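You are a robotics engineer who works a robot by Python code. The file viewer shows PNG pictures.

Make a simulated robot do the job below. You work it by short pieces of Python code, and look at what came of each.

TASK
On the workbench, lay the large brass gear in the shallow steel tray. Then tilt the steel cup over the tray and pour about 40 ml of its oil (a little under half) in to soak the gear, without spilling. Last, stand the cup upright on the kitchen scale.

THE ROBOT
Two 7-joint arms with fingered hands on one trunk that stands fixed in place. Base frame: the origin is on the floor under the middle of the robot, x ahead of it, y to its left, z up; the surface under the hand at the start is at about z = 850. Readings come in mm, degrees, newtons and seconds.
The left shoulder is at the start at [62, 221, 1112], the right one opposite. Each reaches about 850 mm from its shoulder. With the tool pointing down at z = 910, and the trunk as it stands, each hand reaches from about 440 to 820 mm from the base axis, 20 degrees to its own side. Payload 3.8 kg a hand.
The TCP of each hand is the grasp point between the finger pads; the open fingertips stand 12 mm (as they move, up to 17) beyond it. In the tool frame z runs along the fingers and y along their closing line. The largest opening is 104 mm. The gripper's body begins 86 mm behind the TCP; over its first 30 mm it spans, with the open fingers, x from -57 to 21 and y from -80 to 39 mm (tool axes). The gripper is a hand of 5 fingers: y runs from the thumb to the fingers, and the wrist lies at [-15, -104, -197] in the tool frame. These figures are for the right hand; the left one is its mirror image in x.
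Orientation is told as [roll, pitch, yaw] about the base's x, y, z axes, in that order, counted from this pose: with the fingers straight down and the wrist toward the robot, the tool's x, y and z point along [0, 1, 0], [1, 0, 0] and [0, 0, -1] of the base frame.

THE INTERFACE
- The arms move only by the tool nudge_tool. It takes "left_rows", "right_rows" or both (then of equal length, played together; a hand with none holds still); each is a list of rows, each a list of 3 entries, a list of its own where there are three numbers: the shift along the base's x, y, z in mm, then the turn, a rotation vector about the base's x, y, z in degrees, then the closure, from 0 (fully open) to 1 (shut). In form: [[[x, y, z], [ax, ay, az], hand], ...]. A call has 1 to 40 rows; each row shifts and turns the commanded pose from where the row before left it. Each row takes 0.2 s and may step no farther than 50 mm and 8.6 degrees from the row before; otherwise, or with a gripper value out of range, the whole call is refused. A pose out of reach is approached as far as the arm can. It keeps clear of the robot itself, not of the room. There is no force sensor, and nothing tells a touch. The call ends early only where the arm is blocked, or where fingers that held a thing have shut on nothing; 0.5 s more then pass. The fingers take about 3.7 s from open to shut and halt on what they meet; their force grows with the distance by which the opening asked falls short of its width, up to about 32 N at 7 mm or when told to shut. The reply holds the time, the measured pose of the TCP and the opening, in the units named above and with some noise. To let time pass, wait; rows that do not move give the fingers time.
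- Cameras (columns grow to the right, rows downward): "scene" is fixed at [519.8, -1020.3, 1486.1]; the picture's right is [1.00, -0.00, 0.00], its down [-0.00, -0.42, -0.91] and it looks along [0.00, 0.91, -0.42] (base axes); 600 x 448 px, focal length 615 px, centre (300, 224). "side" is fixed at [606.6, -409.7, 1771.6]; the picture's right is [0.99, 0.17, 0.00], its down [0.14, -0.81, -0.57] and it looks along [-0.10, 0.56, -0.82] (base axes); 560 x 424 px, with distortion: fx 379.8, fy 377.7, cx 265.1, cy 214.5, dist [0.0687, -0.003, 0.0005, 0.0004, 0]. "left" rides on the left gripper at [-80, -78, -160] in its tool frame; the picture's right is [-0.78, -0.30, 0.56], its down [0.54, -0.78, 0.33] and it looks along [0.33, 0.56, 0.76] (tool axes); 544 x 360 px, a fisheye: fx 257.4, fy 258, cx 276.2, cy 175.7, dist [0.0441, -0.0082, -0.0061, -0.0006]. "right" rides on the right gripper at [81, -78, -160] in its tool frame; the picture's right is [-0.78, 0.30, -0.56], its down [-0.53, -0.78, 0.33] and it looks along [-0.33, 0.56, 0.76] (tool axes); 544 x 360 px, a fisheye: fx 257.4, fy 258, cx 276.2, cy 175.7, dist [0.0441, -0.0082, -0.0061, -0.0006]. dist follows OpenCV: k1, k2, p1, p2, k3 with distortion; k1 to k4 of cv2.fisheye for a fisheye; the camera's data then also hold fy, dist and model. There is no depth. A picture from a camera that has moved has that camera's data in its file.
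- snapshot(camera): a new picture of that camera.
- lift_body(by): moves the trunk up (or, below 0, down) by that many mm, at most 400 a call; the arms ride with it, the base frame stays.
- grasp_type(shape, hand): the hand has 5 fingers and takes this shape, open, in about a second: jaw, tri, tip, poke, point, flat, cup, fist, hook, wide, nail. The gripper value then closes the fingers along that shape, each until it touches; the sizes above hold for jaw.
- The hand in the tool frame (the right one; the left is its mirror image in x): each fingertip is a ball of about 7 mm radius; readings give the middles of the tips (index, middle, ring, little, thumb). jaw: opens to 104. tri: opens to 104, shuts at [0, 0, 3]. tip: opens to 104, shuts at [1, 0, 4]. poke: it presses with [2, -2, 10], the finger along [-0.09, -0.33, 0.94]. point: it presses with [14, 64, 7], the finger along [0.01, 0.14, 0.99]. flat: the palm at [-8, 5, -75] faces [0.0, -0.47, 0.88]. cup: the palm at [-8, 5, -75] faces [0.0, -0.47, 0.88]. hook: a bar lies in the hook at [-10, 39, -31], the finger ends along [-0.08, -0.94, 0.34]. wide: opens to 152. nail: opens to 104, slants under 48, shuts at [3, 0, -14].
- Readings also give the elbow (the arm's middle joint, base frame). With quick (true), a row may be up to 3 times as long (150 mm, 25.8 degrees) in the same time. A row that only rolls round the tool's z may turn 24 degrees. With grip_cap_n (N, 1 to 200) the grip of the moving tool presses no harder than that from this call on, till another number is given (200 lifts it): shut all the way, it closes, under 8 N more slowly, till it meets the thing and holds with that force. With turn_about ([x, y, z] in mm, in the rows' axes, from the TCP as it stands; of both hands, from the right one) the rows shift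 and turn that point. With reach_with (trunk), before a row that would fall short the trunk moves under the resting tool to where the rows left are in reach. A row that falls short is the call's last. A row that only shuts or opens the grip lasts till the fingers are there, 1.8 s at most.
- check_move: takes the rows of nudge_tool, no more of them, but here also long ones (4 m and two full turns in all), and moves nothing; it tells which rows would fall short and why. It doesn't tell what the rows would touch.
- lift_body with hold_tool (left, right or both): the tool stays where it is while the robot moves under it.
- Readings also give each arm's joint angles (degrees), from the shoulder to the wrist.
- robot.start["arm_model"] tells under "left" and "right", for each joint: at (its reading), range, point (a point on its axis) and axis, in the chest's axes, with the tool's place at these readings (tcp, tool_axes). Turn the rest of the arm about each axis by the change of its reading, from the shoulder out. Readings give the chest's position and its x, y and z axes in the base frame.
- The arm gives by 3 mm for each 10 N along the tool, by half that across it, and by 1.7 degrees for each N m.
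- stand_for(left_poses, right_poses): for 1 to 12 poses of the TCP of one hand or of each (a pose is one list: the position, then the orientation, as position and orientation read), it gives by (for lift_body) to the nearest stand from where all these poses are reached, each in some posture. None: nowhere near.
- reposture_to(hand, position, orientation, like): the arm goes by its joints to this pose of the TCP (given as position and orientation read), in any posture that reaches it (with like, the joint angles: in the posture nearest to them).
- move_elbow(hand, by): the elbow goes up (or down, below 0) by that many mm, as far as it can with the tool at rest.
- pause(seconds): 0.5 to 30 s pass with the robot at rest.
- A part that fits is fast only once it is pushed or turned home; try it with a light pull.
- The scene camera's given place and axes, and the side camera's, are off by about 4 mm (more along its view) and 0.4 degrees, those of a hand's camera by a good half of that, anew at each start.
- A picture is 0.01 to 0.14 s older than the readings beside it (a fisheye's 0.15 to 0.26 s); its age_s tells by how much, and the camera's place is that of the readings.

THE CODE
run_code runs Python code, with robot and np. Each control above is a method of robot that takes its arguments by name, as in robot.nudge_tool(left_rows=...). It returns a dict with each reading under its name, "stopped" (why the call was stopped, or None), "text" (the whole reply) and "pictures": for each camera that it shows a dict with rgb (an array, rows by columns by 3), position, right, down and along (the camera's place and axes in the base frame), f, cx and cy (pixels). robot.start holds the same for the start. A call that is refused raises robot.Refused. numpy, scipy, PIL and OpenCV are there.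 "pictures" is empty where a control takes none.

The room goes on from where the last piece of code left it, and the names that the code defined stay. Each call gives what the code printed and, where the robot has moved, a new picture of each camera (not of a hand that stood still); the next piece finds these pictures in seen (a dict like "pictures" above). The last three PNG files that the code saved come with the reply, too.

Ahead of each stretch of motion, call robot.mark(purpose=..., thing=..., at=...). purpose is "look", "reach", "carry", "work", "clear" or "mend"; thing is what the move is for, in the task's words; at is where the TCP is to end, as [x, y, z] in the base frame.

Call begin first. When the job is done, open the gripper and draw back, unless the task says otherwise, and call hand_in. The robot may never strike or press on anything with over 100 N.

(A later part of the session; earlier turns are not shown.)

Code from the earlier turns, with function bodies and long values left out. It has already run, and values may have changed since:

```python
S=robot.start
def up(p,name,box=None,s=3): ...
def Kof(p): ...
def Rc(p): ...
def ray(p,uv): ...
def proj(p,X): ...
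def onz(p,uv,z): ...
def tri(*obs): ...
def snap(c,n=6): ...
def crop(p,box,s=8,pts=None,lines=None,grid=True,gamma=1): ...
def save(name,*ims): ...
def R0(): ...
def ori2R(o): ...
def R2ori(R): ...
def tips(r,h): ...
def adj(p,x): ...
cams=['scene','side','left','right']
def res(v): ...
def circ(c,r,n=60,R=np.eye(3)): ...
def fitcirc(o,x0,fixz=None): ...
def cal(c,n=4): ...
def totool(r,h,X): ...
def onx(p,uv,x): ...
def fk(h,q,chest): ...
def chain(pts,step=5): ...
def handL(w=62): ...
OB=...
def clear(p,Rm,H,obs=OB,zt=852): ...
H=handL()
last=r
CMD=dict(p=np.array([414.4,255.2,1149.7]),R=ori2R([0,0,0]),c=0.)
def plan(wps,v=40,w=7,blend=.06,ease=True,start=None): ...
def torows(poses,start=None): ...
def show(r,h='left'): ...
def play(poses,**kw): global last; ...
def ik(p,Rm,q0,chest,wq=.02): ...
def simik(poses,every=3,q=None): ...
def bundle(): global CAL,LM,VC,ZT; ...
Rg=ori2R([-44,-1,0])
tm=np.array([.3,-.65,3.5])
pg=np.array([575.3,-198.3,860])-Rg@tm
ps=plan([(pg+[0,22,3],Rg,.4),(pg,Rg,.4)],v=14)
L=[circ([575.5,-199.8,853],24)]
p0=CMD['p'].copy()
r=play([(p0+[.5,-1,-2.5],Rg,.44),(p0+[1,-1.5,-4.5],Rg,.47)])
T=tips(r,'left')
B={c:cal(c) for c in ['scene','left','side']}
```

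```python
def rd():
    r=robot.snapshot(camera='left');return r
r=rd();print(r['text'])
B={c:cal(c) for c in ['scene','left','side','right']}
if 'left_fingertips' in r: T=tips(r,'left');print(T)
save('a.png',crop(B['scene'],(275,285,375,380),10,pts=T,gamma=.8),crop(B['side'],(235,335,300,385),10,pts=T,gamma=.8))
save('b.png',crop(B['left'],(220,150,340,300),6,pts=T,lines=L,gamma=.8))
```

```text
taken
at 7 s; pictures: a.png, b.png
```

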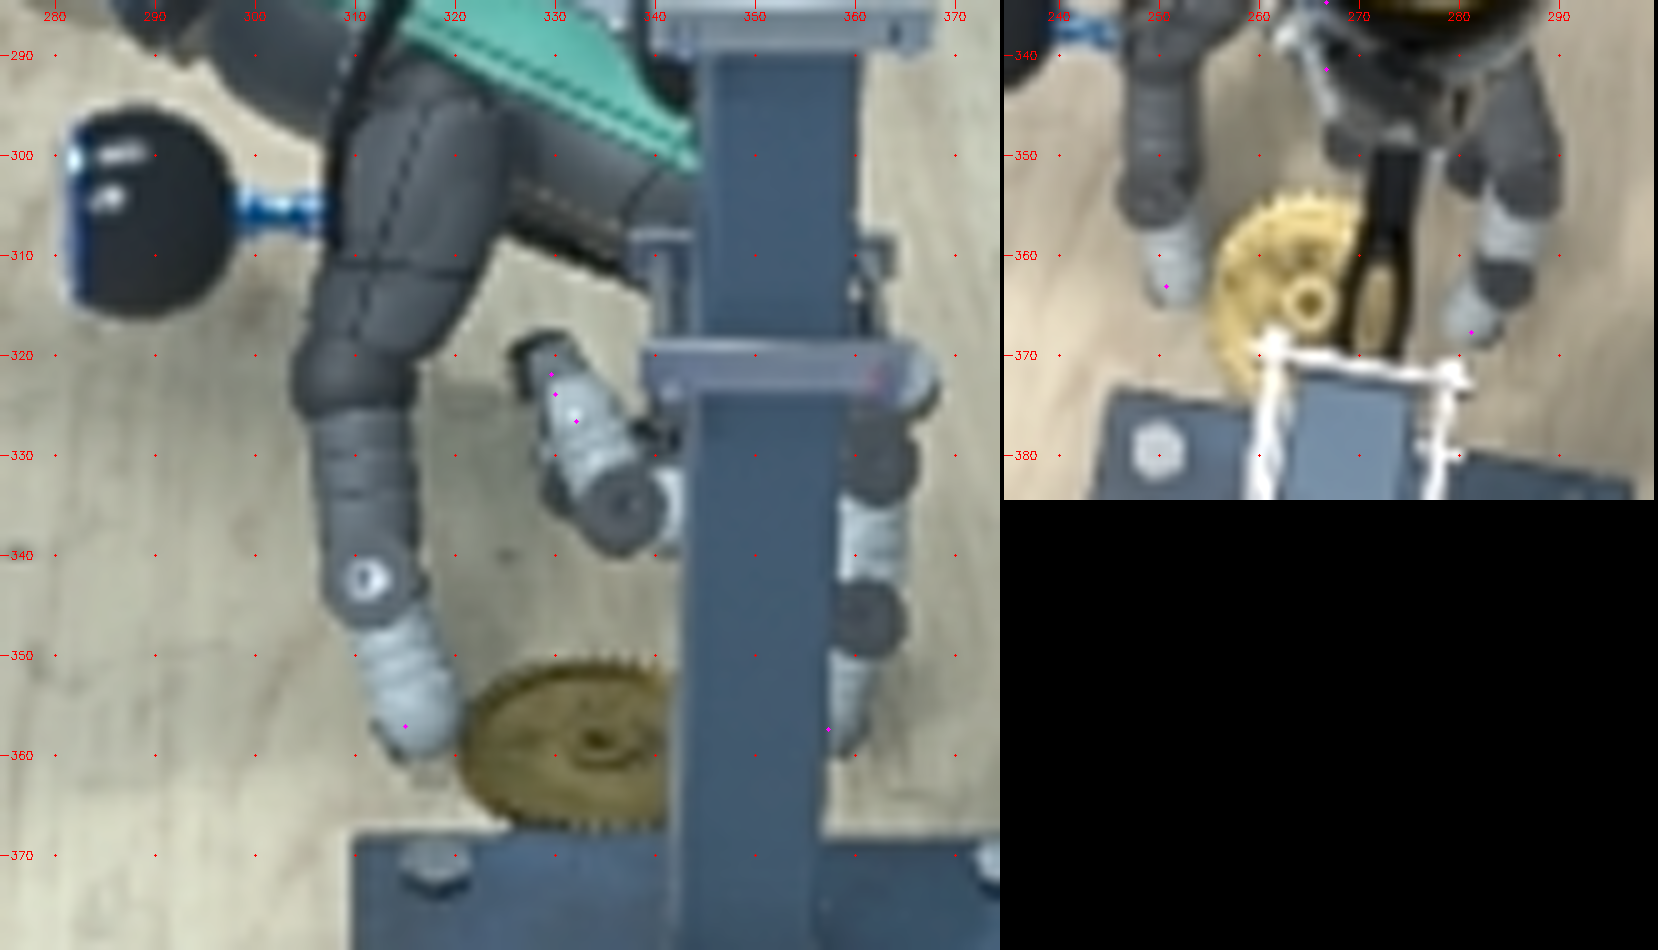

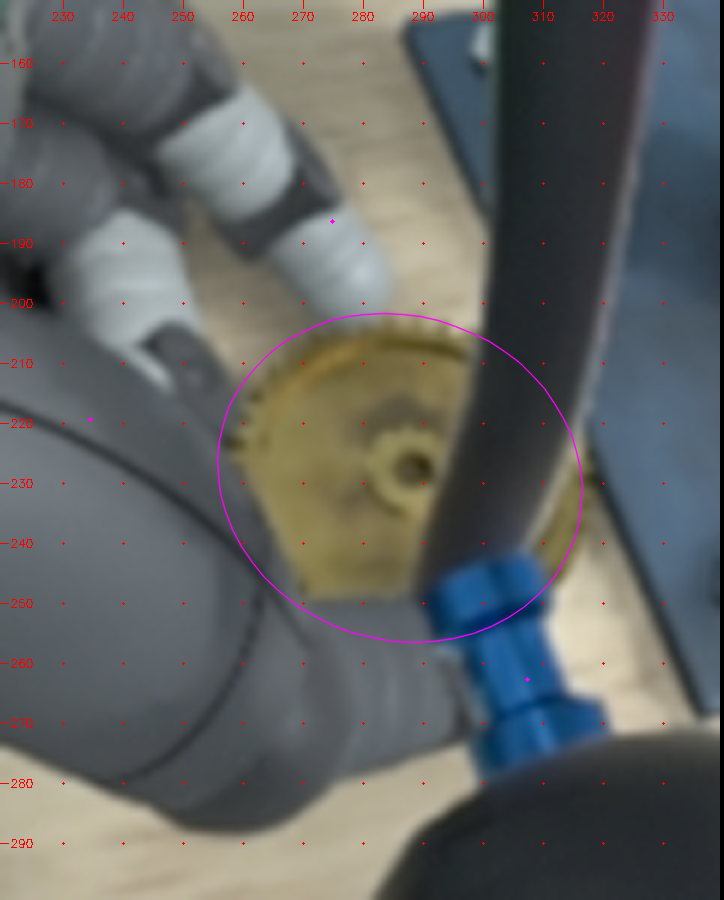

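```python
pl=S['pictures']['left'];Rs=ori2R(S['left_orientation'])
Rct=Rc(pl)@Rs;pct=(pl['position']-S['left_position'])@Rs
def tcp_now():
    p=robot.snapshot(camera='left')['pictures']['left'];Rm=Rc(p).T@Rct
    return p['position']-Rm@pct,R2ori(Rm)
print(tcp_now(),CMD['p'])
p0=CMD['p'].copy()
dz=tcp_now()[0][2]-p0[2]
if dz>2:
    r=play([(p0+[0,0,1],Rg,1.),(p0+[0,0,1],Rg,1.)],grip_cap_n=6)
    T=tips(r,'left');print(T)
    B={c:cal(c) for c in ['scene','left','side']}
    save('a.png',crop(B['scene'],(295,325,375,380),10,pts=T,gamma=.8),crop(B['side'],(235,335,300,385),10,pts=T,gamma=.8))
    save('b.png',crop(B['left'],(220,150,340,300),6,pts=T,lines=L,gamma=.8))
```

```text
(array([ 578.6, -196.9,  860.6]), array([-44.1,  -1. ,   0.2])) [ 576.9 -197.6  858.2]
t 8.4 stopped None
  position [575.3, -199.9, 861.3]
  orientation [-44.1, -1.0, 0.0]
  width 47.1
  fingertips [[-0.2, 27.1, 4.1], [9.0, -4.5, -48.8], [25.2, -7.3, -56.2], [36.6, -7.4, -61.8], [-1.9, -33.6, 2.9]]
  joint angles [63.8, 7.2, -65.6, 82.8, 27.4, -49.5, 85.6]
  elbow [306.4, 231.5, 943.4]
  chest [21.8, 0.2, 1120.1] right [563.1, -142.0, 1138.8]
["left joints allow a turn about the tool's z of: [40.0, -90.0]"]
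  err [-1.6 -2.3  2.1]
[[ 602.4 -202.9  859. ]
 [ 570.3 -159.5  890. ]
 [ 567.6 -142.7  884. ]
 [ 567.6 -130.6  880.1]
 [ 541.7 -203.3  860. ]]
at 8 s; pictures: scene, left, side, a.png, b.png
```

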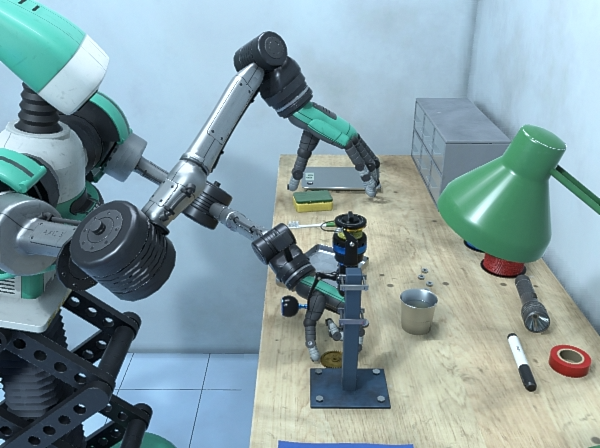

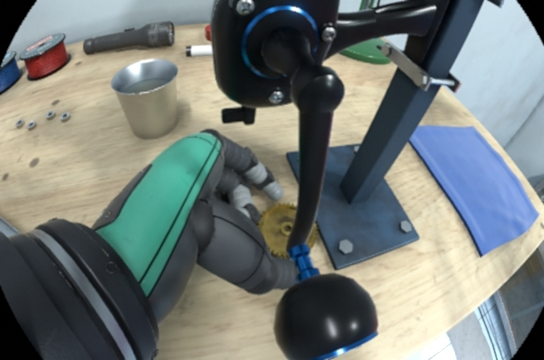

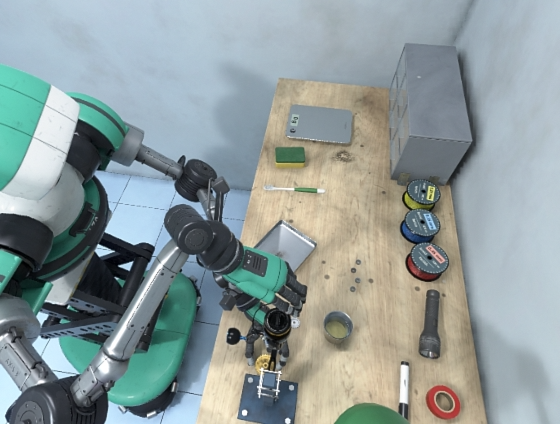

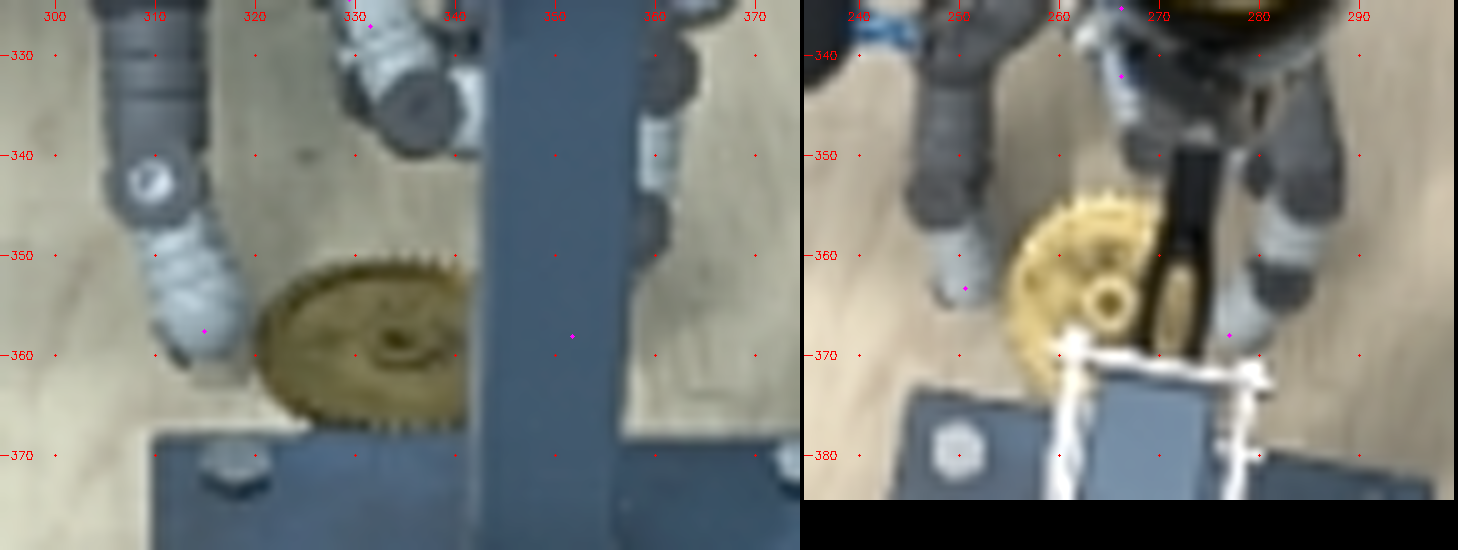

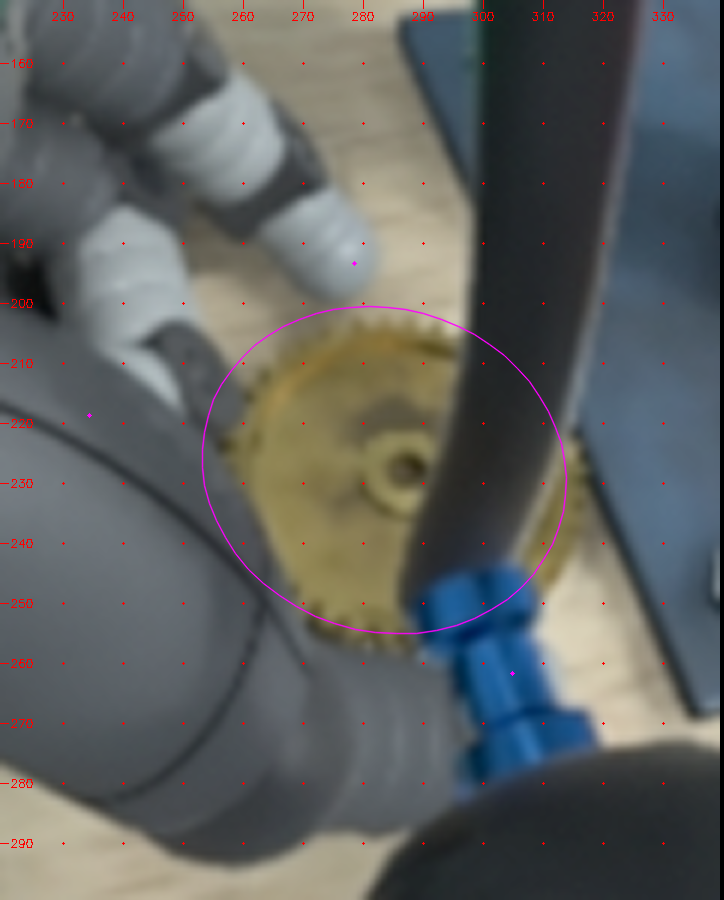

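```python
p0=CMD['p'].copy()
r=play([(p0+[0,0,1],Rg,1.)]*4)
def look1():
    global B,T
    T=tips(last,'left');print(T[[0,4]])
    B={c:cal(c) for c in ['scene','left','side']}
    save('a.png',crop(B['scene'],(295,305,375,380),10,pts=T,gamma=.8),crop(B['side'],(235,320,300,385),10,pts=T,gamma=.8))
    save('b.png',crop(B['left'],(220,150,340,300),6,pts=T,gamma=.8))
look1()
```

```text
t 9.7 stopped None
  position [576.9, -198.4, 862.8]
  orientation [-44.1, -1.2, 0.2]
  width 30.2
  fingertips [[-0.1, 19.2, 3.9], [8.7, -3.4, -53.0], [25.0, -6.6, -62.0], [36.0, -8.0, -67.0], [-2.8, -24.4, 3.5]]
  joint angles [63.8, 7.2, -65.5, 82.8, 27.1, -49.5, 85.7]
  elbow [305.1, 230.4, 944.8]
  chest [21.8, 0.3, 1120.2] right [563.0, -141.8, 1138.8]
["left joints allow a turn about the tool's z of: [40.0, -90.0]"]
  err [-0.  -0.8  2.6]
[[ 596.2 -201.1  860.5]
 [ 552.5 -202.9  861.7]]
at 10 s; pictures: scene, left, side, a.png, b.png
```

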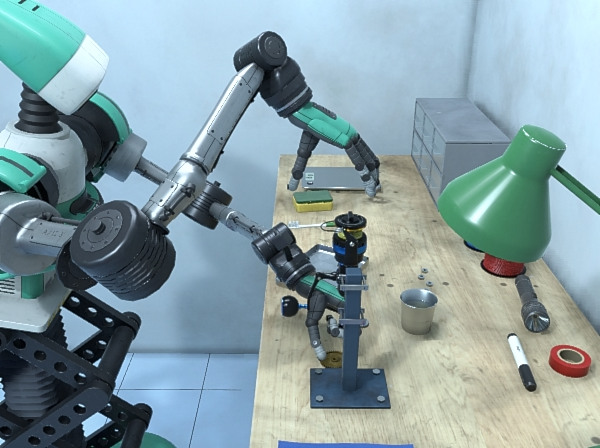

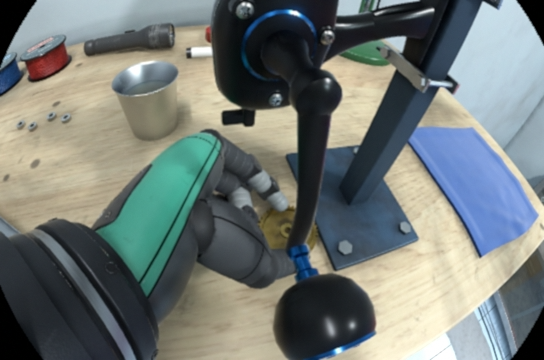

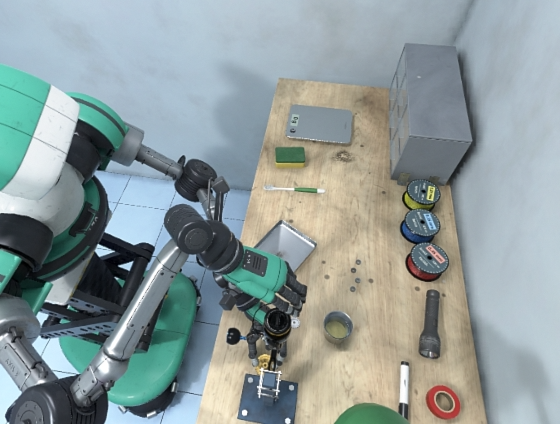

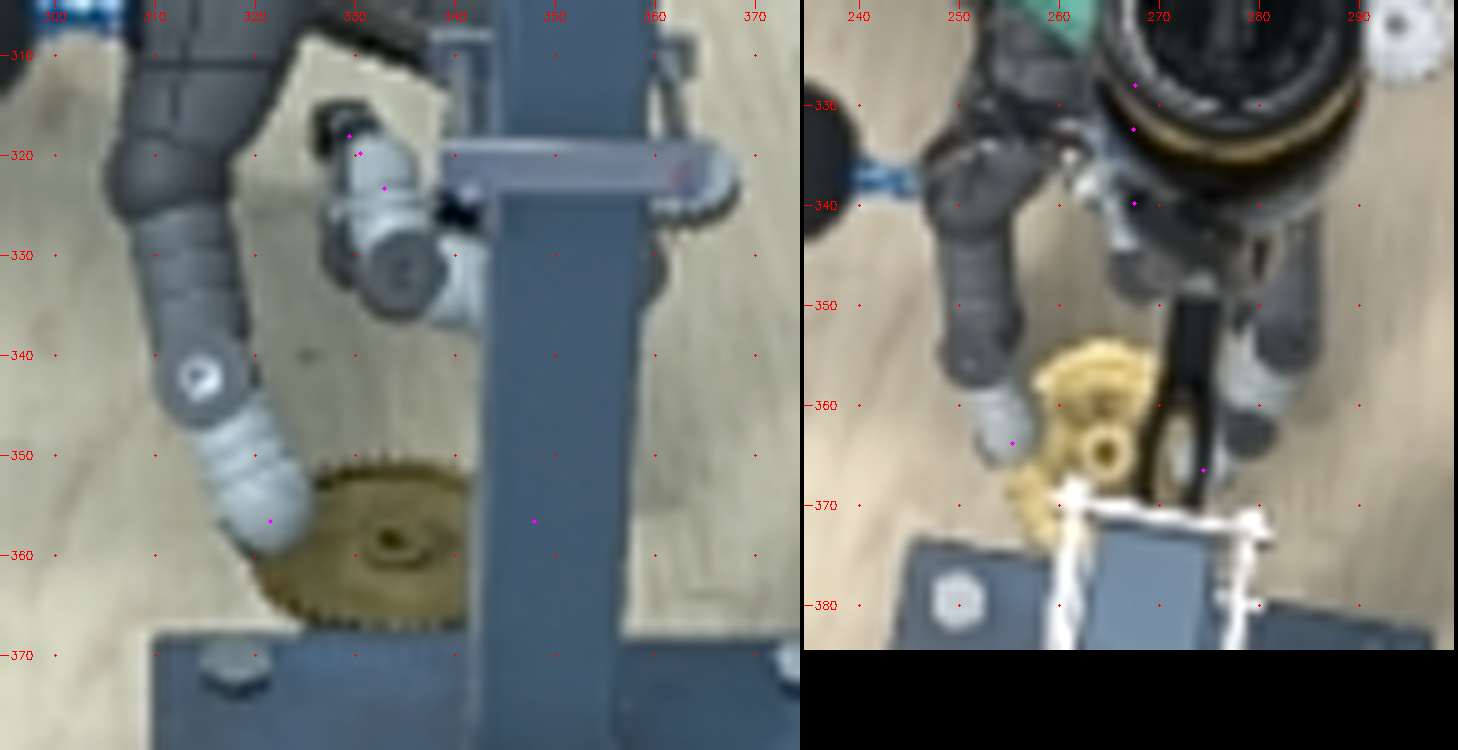

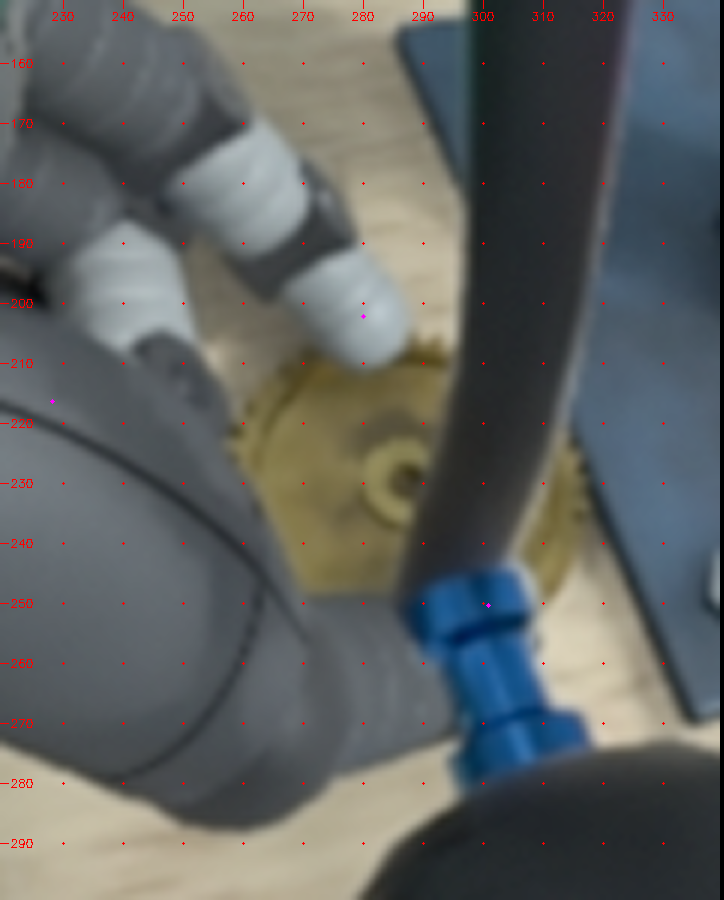

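```python
robot.mark(purpose='work',thing='large brass gear',at=[565,-110,862])
p0=CMD['p'].copy();CMD['c']=.7
r=play(plan([(p0+[-3,25,0],Rg,.7)],v=7))
look1()
```

```text
t 11.4 stopped None
  position [572.8, -171.2, 861.3]
  orientation [-44.1, -1.1, 0.2]
  width 28.1
  fingertips [[-1.4, 20.0, 2.4], [8.5, -4.0, -49.1], [24.6, -6.6, -57.0], [35.4, -7.6, -62.8], [-1.7, -18.2, 1.9]]
  joint angles [62.2, 11.8, -64.6, 87.9, 28.2, -50.1, 84.9]
  elbow [297.3, 253.6, 943.7]
  chest [22.2, 0.2, 1120.1] right [563.4, -141.9, 1138.8]
["left joints allow a turn about the tool's z of: [40.0, -100.0]"]
  err [-1.1  1.4  1.1]
[[ 592.8 -173.8  860.9]
 [ 554.6 -173.8  860.8]]
at 11 s; pictures: scene, left, side, a.png, b.png
```

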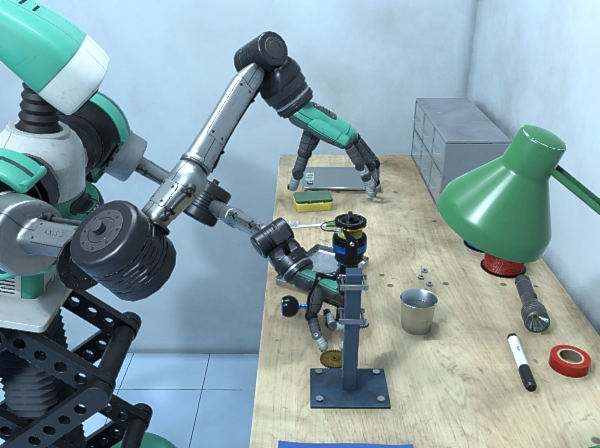

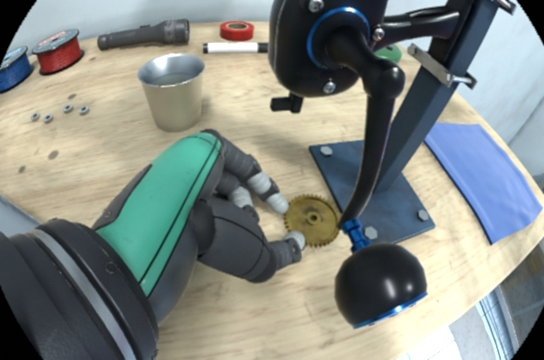

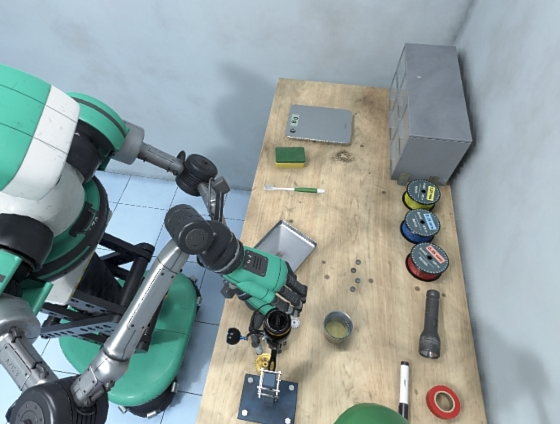

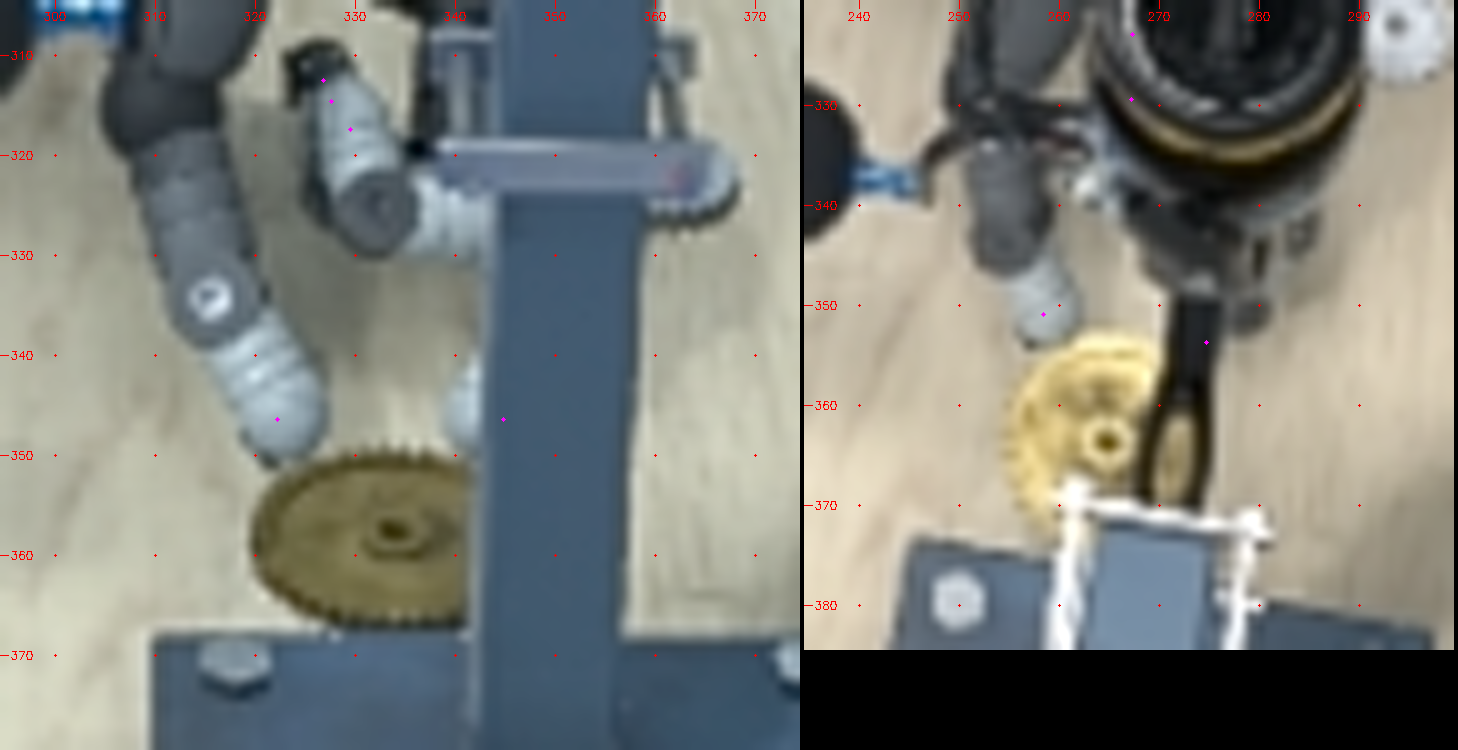

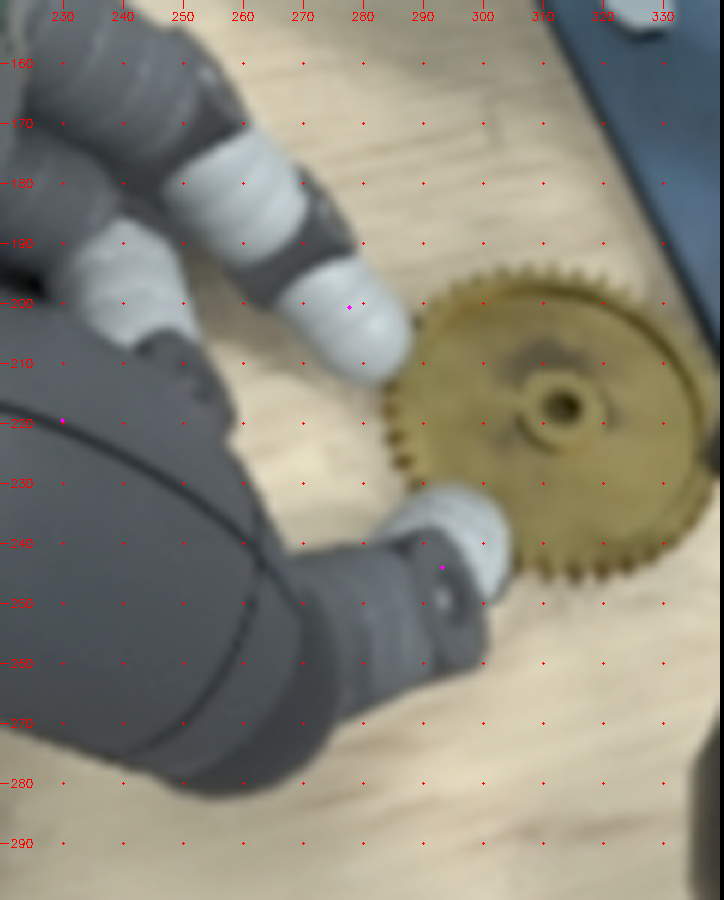

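```python
g,e=tri((B['left'],(313.3,217.2)),(B['scene'],(334,357.5)),(B['side'],(264.8,363.6)));print(g,e,onz(B['left'],(313.3,217.2),856))
pg2=np.array([g[0]+1.2,g[1]+3.0,860.0]);print(pg2)
assert abs(g[0]-574)<4 and abs(g[1]+197)<4
robot.mark(purpose='mend',thing='large brass gear',at=[float(x) for x in pg2])
p0=CMD['p'].copy()
ps=[(p0+[0,0,3],Rg,.6),(p0+[0,-2,5],Rg,.55),(p0+[0,-7,5.5],Rg,.55),(p0+[.5,-14,5.5],Rg,.55),(pg2+[0,3,5],Rg,.55),(pg2+[0,0,3],Rg,.55),(pg2,Rg,.55),(pg2,Rg,.55)]
r=play(ps)
r=play([(pg2,Rg,1.)]*4,grip_cap_n=6)
look1()
```

```text
[ 573.6 -198.3  856.9] [array([-0.2,  0.4]), array([ 0.1, -0.2]), array([-0. ,  0.2])] [ 574.3 -199.   856. ]
[ 574.8 -195.3  860. ]
t 13.5 stopped None
  position [572.9, -195.2, 861.9]
  orientation [-44.1, -1.0, 0.0]
  width 47.3
  fingertips [[0.3, 31.4, 4.2], [7.8, -3.5, -47.3], [24.8, -7.1, -56.0], [37.6, -8.7, -61.9], [-2.2, -31.7, 2.6]]
  joint angles [62.8, 7.7, -64.7, 83.9, 27.0, -50.0, 85.0]
  elbow [304.1, 231.9, 946.6]
  chest [21.8, 0.5, 1120.2] right [563.2, -142.4, 1137.2]
["left joints allow a turn about the tool's z of: [40.0, -90.0]"]
  err [-1.9  0.1  1.9]
t 15.2 stopped None
  position [574.0, -194.9, 862.7]
  orientation [-44.3, -1.3, 0.2]
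  width 30.1
  fingertips [[-1.5, 20.3, 3.6], [8.1, -4.3, -56.0], [24.8, -6.7, -63.1], [37.4, -6.6, -67.8], [-2.5, -22.6, 3.6]]
  joint angles [62.8, 7.7, -64.7, 84.0, 26.7, -49.9, 85.2]
  elbow [301.0, 233.6, 940.7]
  chest [21.7, 0.4, 1120.2] right [563.1, -142.6, 1137.4]
["left joints allow a turn about the tool's z of: [40.0, -90.0]"]
  err [-0.8  0.4  2.7]
[[ 594.3 -198.4  861.6]
 [ 551.4 -199.3  861.4]]
at 15 s; pictures: scene, left, side, a.png, b.png
```

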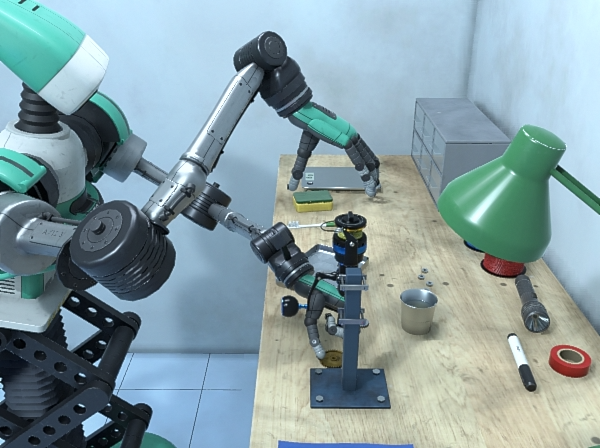

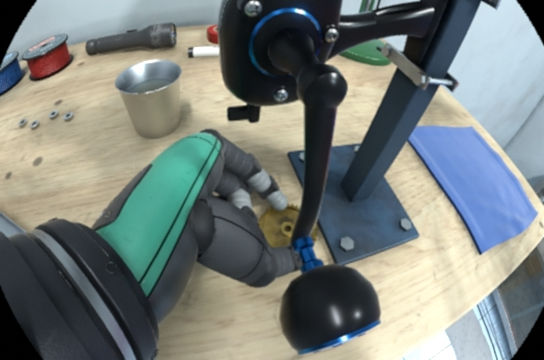

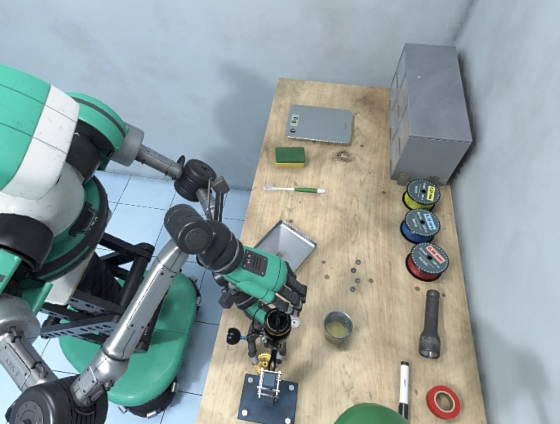

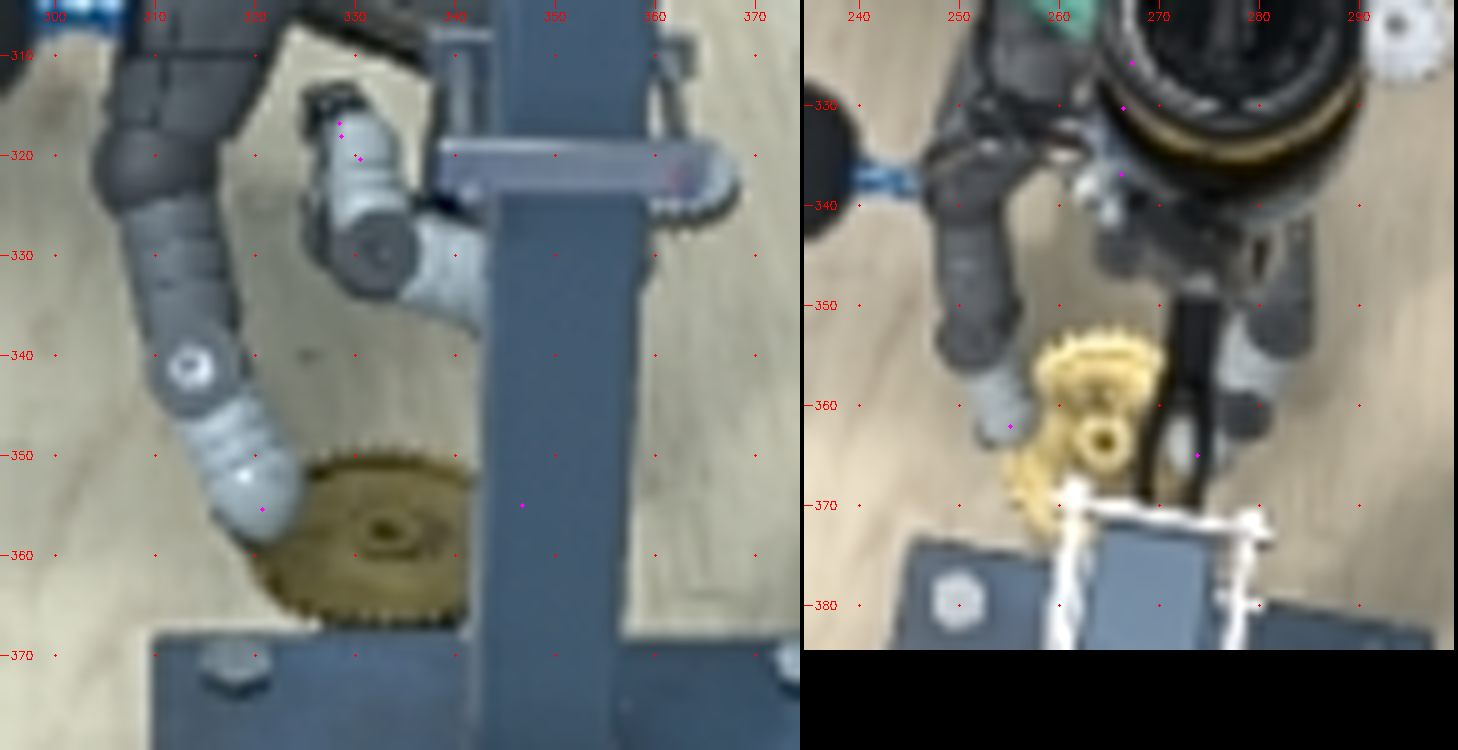

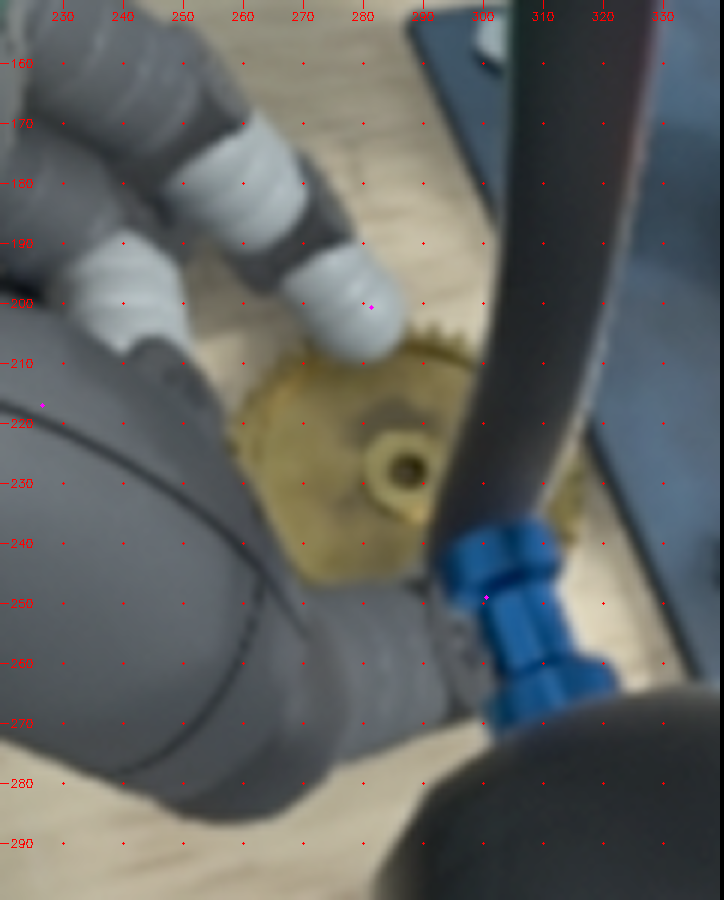

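```python
robot.mark(purpose='carry',thing='large brass gear',at=[560,70,864])
p0=CMD['p'].copy()
r=play([(p0+[0,1,.8],Rg,1.),(p0+[0,4,1.5],Rg,1.),(p0+[0,9,2],Rg,1.),(p0+[-1,15,2],Rg,1.),(p0+[-1,21,2],Rg,1.),(p0+[-1,25,2],Rg,1.)])
look1()
```

```text
t 16.8 stopped None
  position [573.0, -170.0, 863.9]
  orientation [-44.2, -1.3, 0.1]
  width 29.5
  fingertips [[-1.5, 20.3, 3.6], [8.0, -3.5, -58.2], [24.9, -4.7, -64.3], [37.5, -6.0, -69.5], [-2.2, -23.0, 2.4]]
  joint angles [62.7, 12.5, -64.8, 88.4, 28.7, -50.0, 85.1]
  elbow [300.6, 260.6, 944.8]
  chest [22.1, 0.0, 1119.7] right [563.3, -142.9, 1137.4]
["left joints allow a turn about the tool's z of: [40.0, -100.0]"]
  err [-0.8  0.3  1.9]
[[ 593.3 -173.5  862.8]
 [ 550.  -173.3  863.2]]
at 17 s; pictures: scene, left, side, a.png, b.png
```

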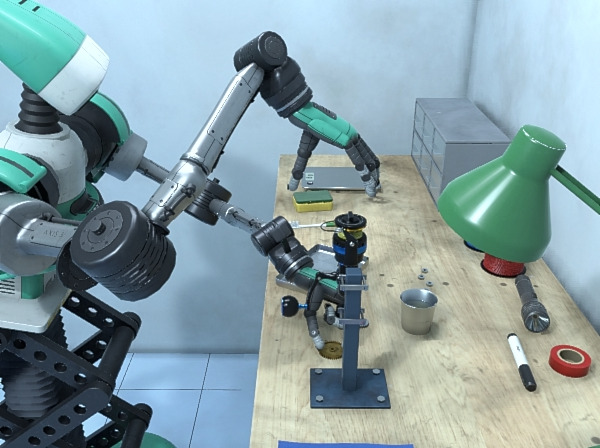

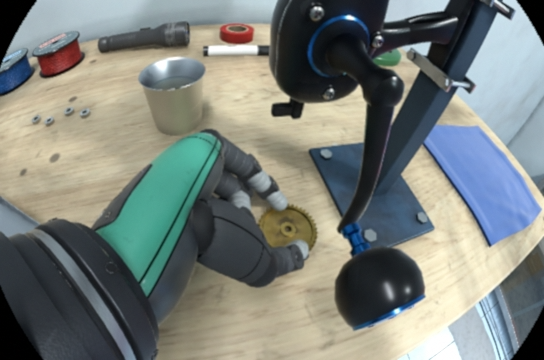

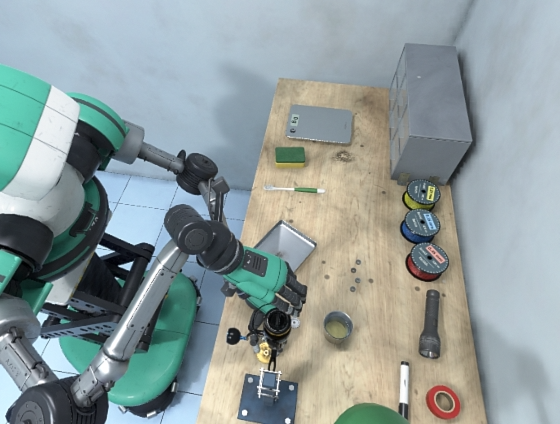

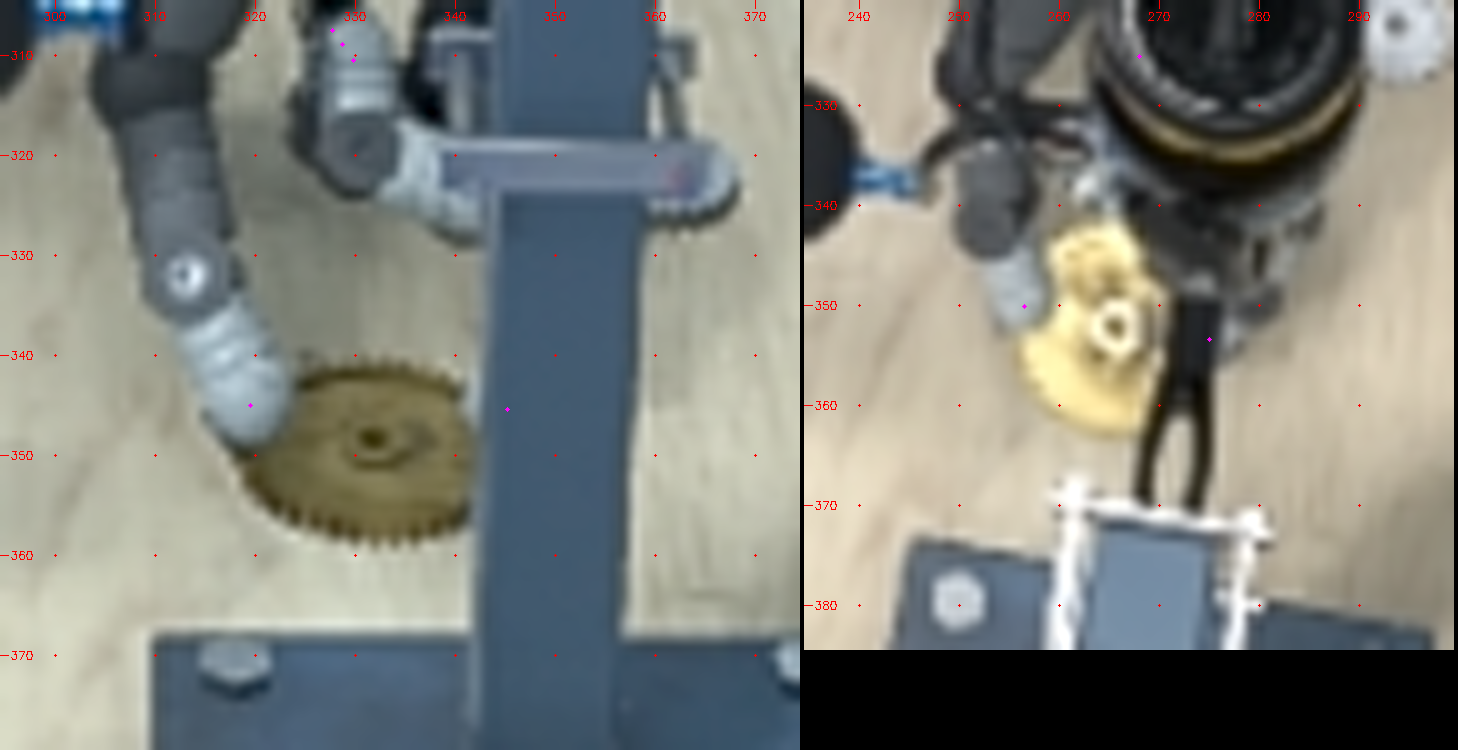

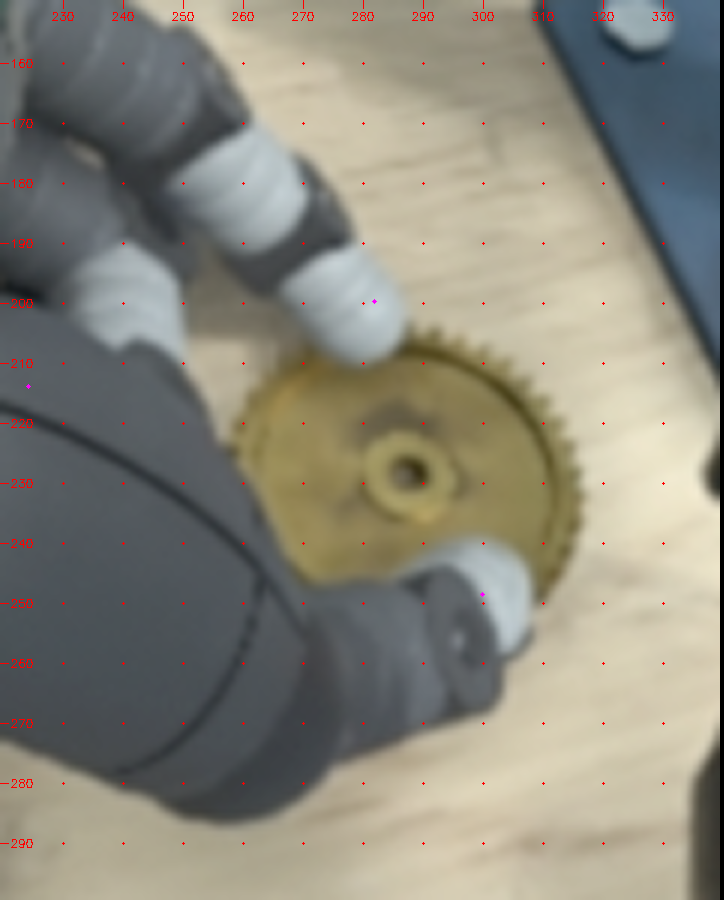

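```python
p0=CMD['p'].copy()
r=play(plan([(p0+[-6,45,14],Rg,1.)],v=11))
look1()
save('a.png',crop(B['scene'],(295,290,375,365),10,pts=T,gamma=.8),crop(cal('right'),(140,200,220,290),8,pts=T,gamma=.8))
```

```text
t 18.8 stopped stopped in row 7 (left hand): the held thing left the tool; the commanded pose is now the measured one
  position [567.6, -125.5, 874.8]
  orientation [-44.0, -1.0, 0.3]
  width 20.0
  fingertips [[-1.4, 15.2, 4.3], [9.5, -4.1, -48.1], [25.2, -7.4, -55.9], [37.0, -7.9, -61.6], [-0.3, -18.2, 2.2]]
  joint angles [61.5, 20.3, -62.3, 96.5, 32.5, -51.8, 83.1]
  elbow [291.5, 297.8, 944.5]
  chest [22.9, -0.7, 1120.3] right [564.3, -142.3, 1137.0]
["left joints allow a turn about the tool's z of: [40.0, -130.0]", 'stopped in row 7 (left hand): the held thing left the tool; the commanded pose is now the measured one']
  err [-0.2 -0.2 -1.2]
[[ 582.9 -129.4  872.9]
 [ 549.4 -127.3  873.1]]
at 19 s; pictures: scene, left, side, b.png, a.png
```

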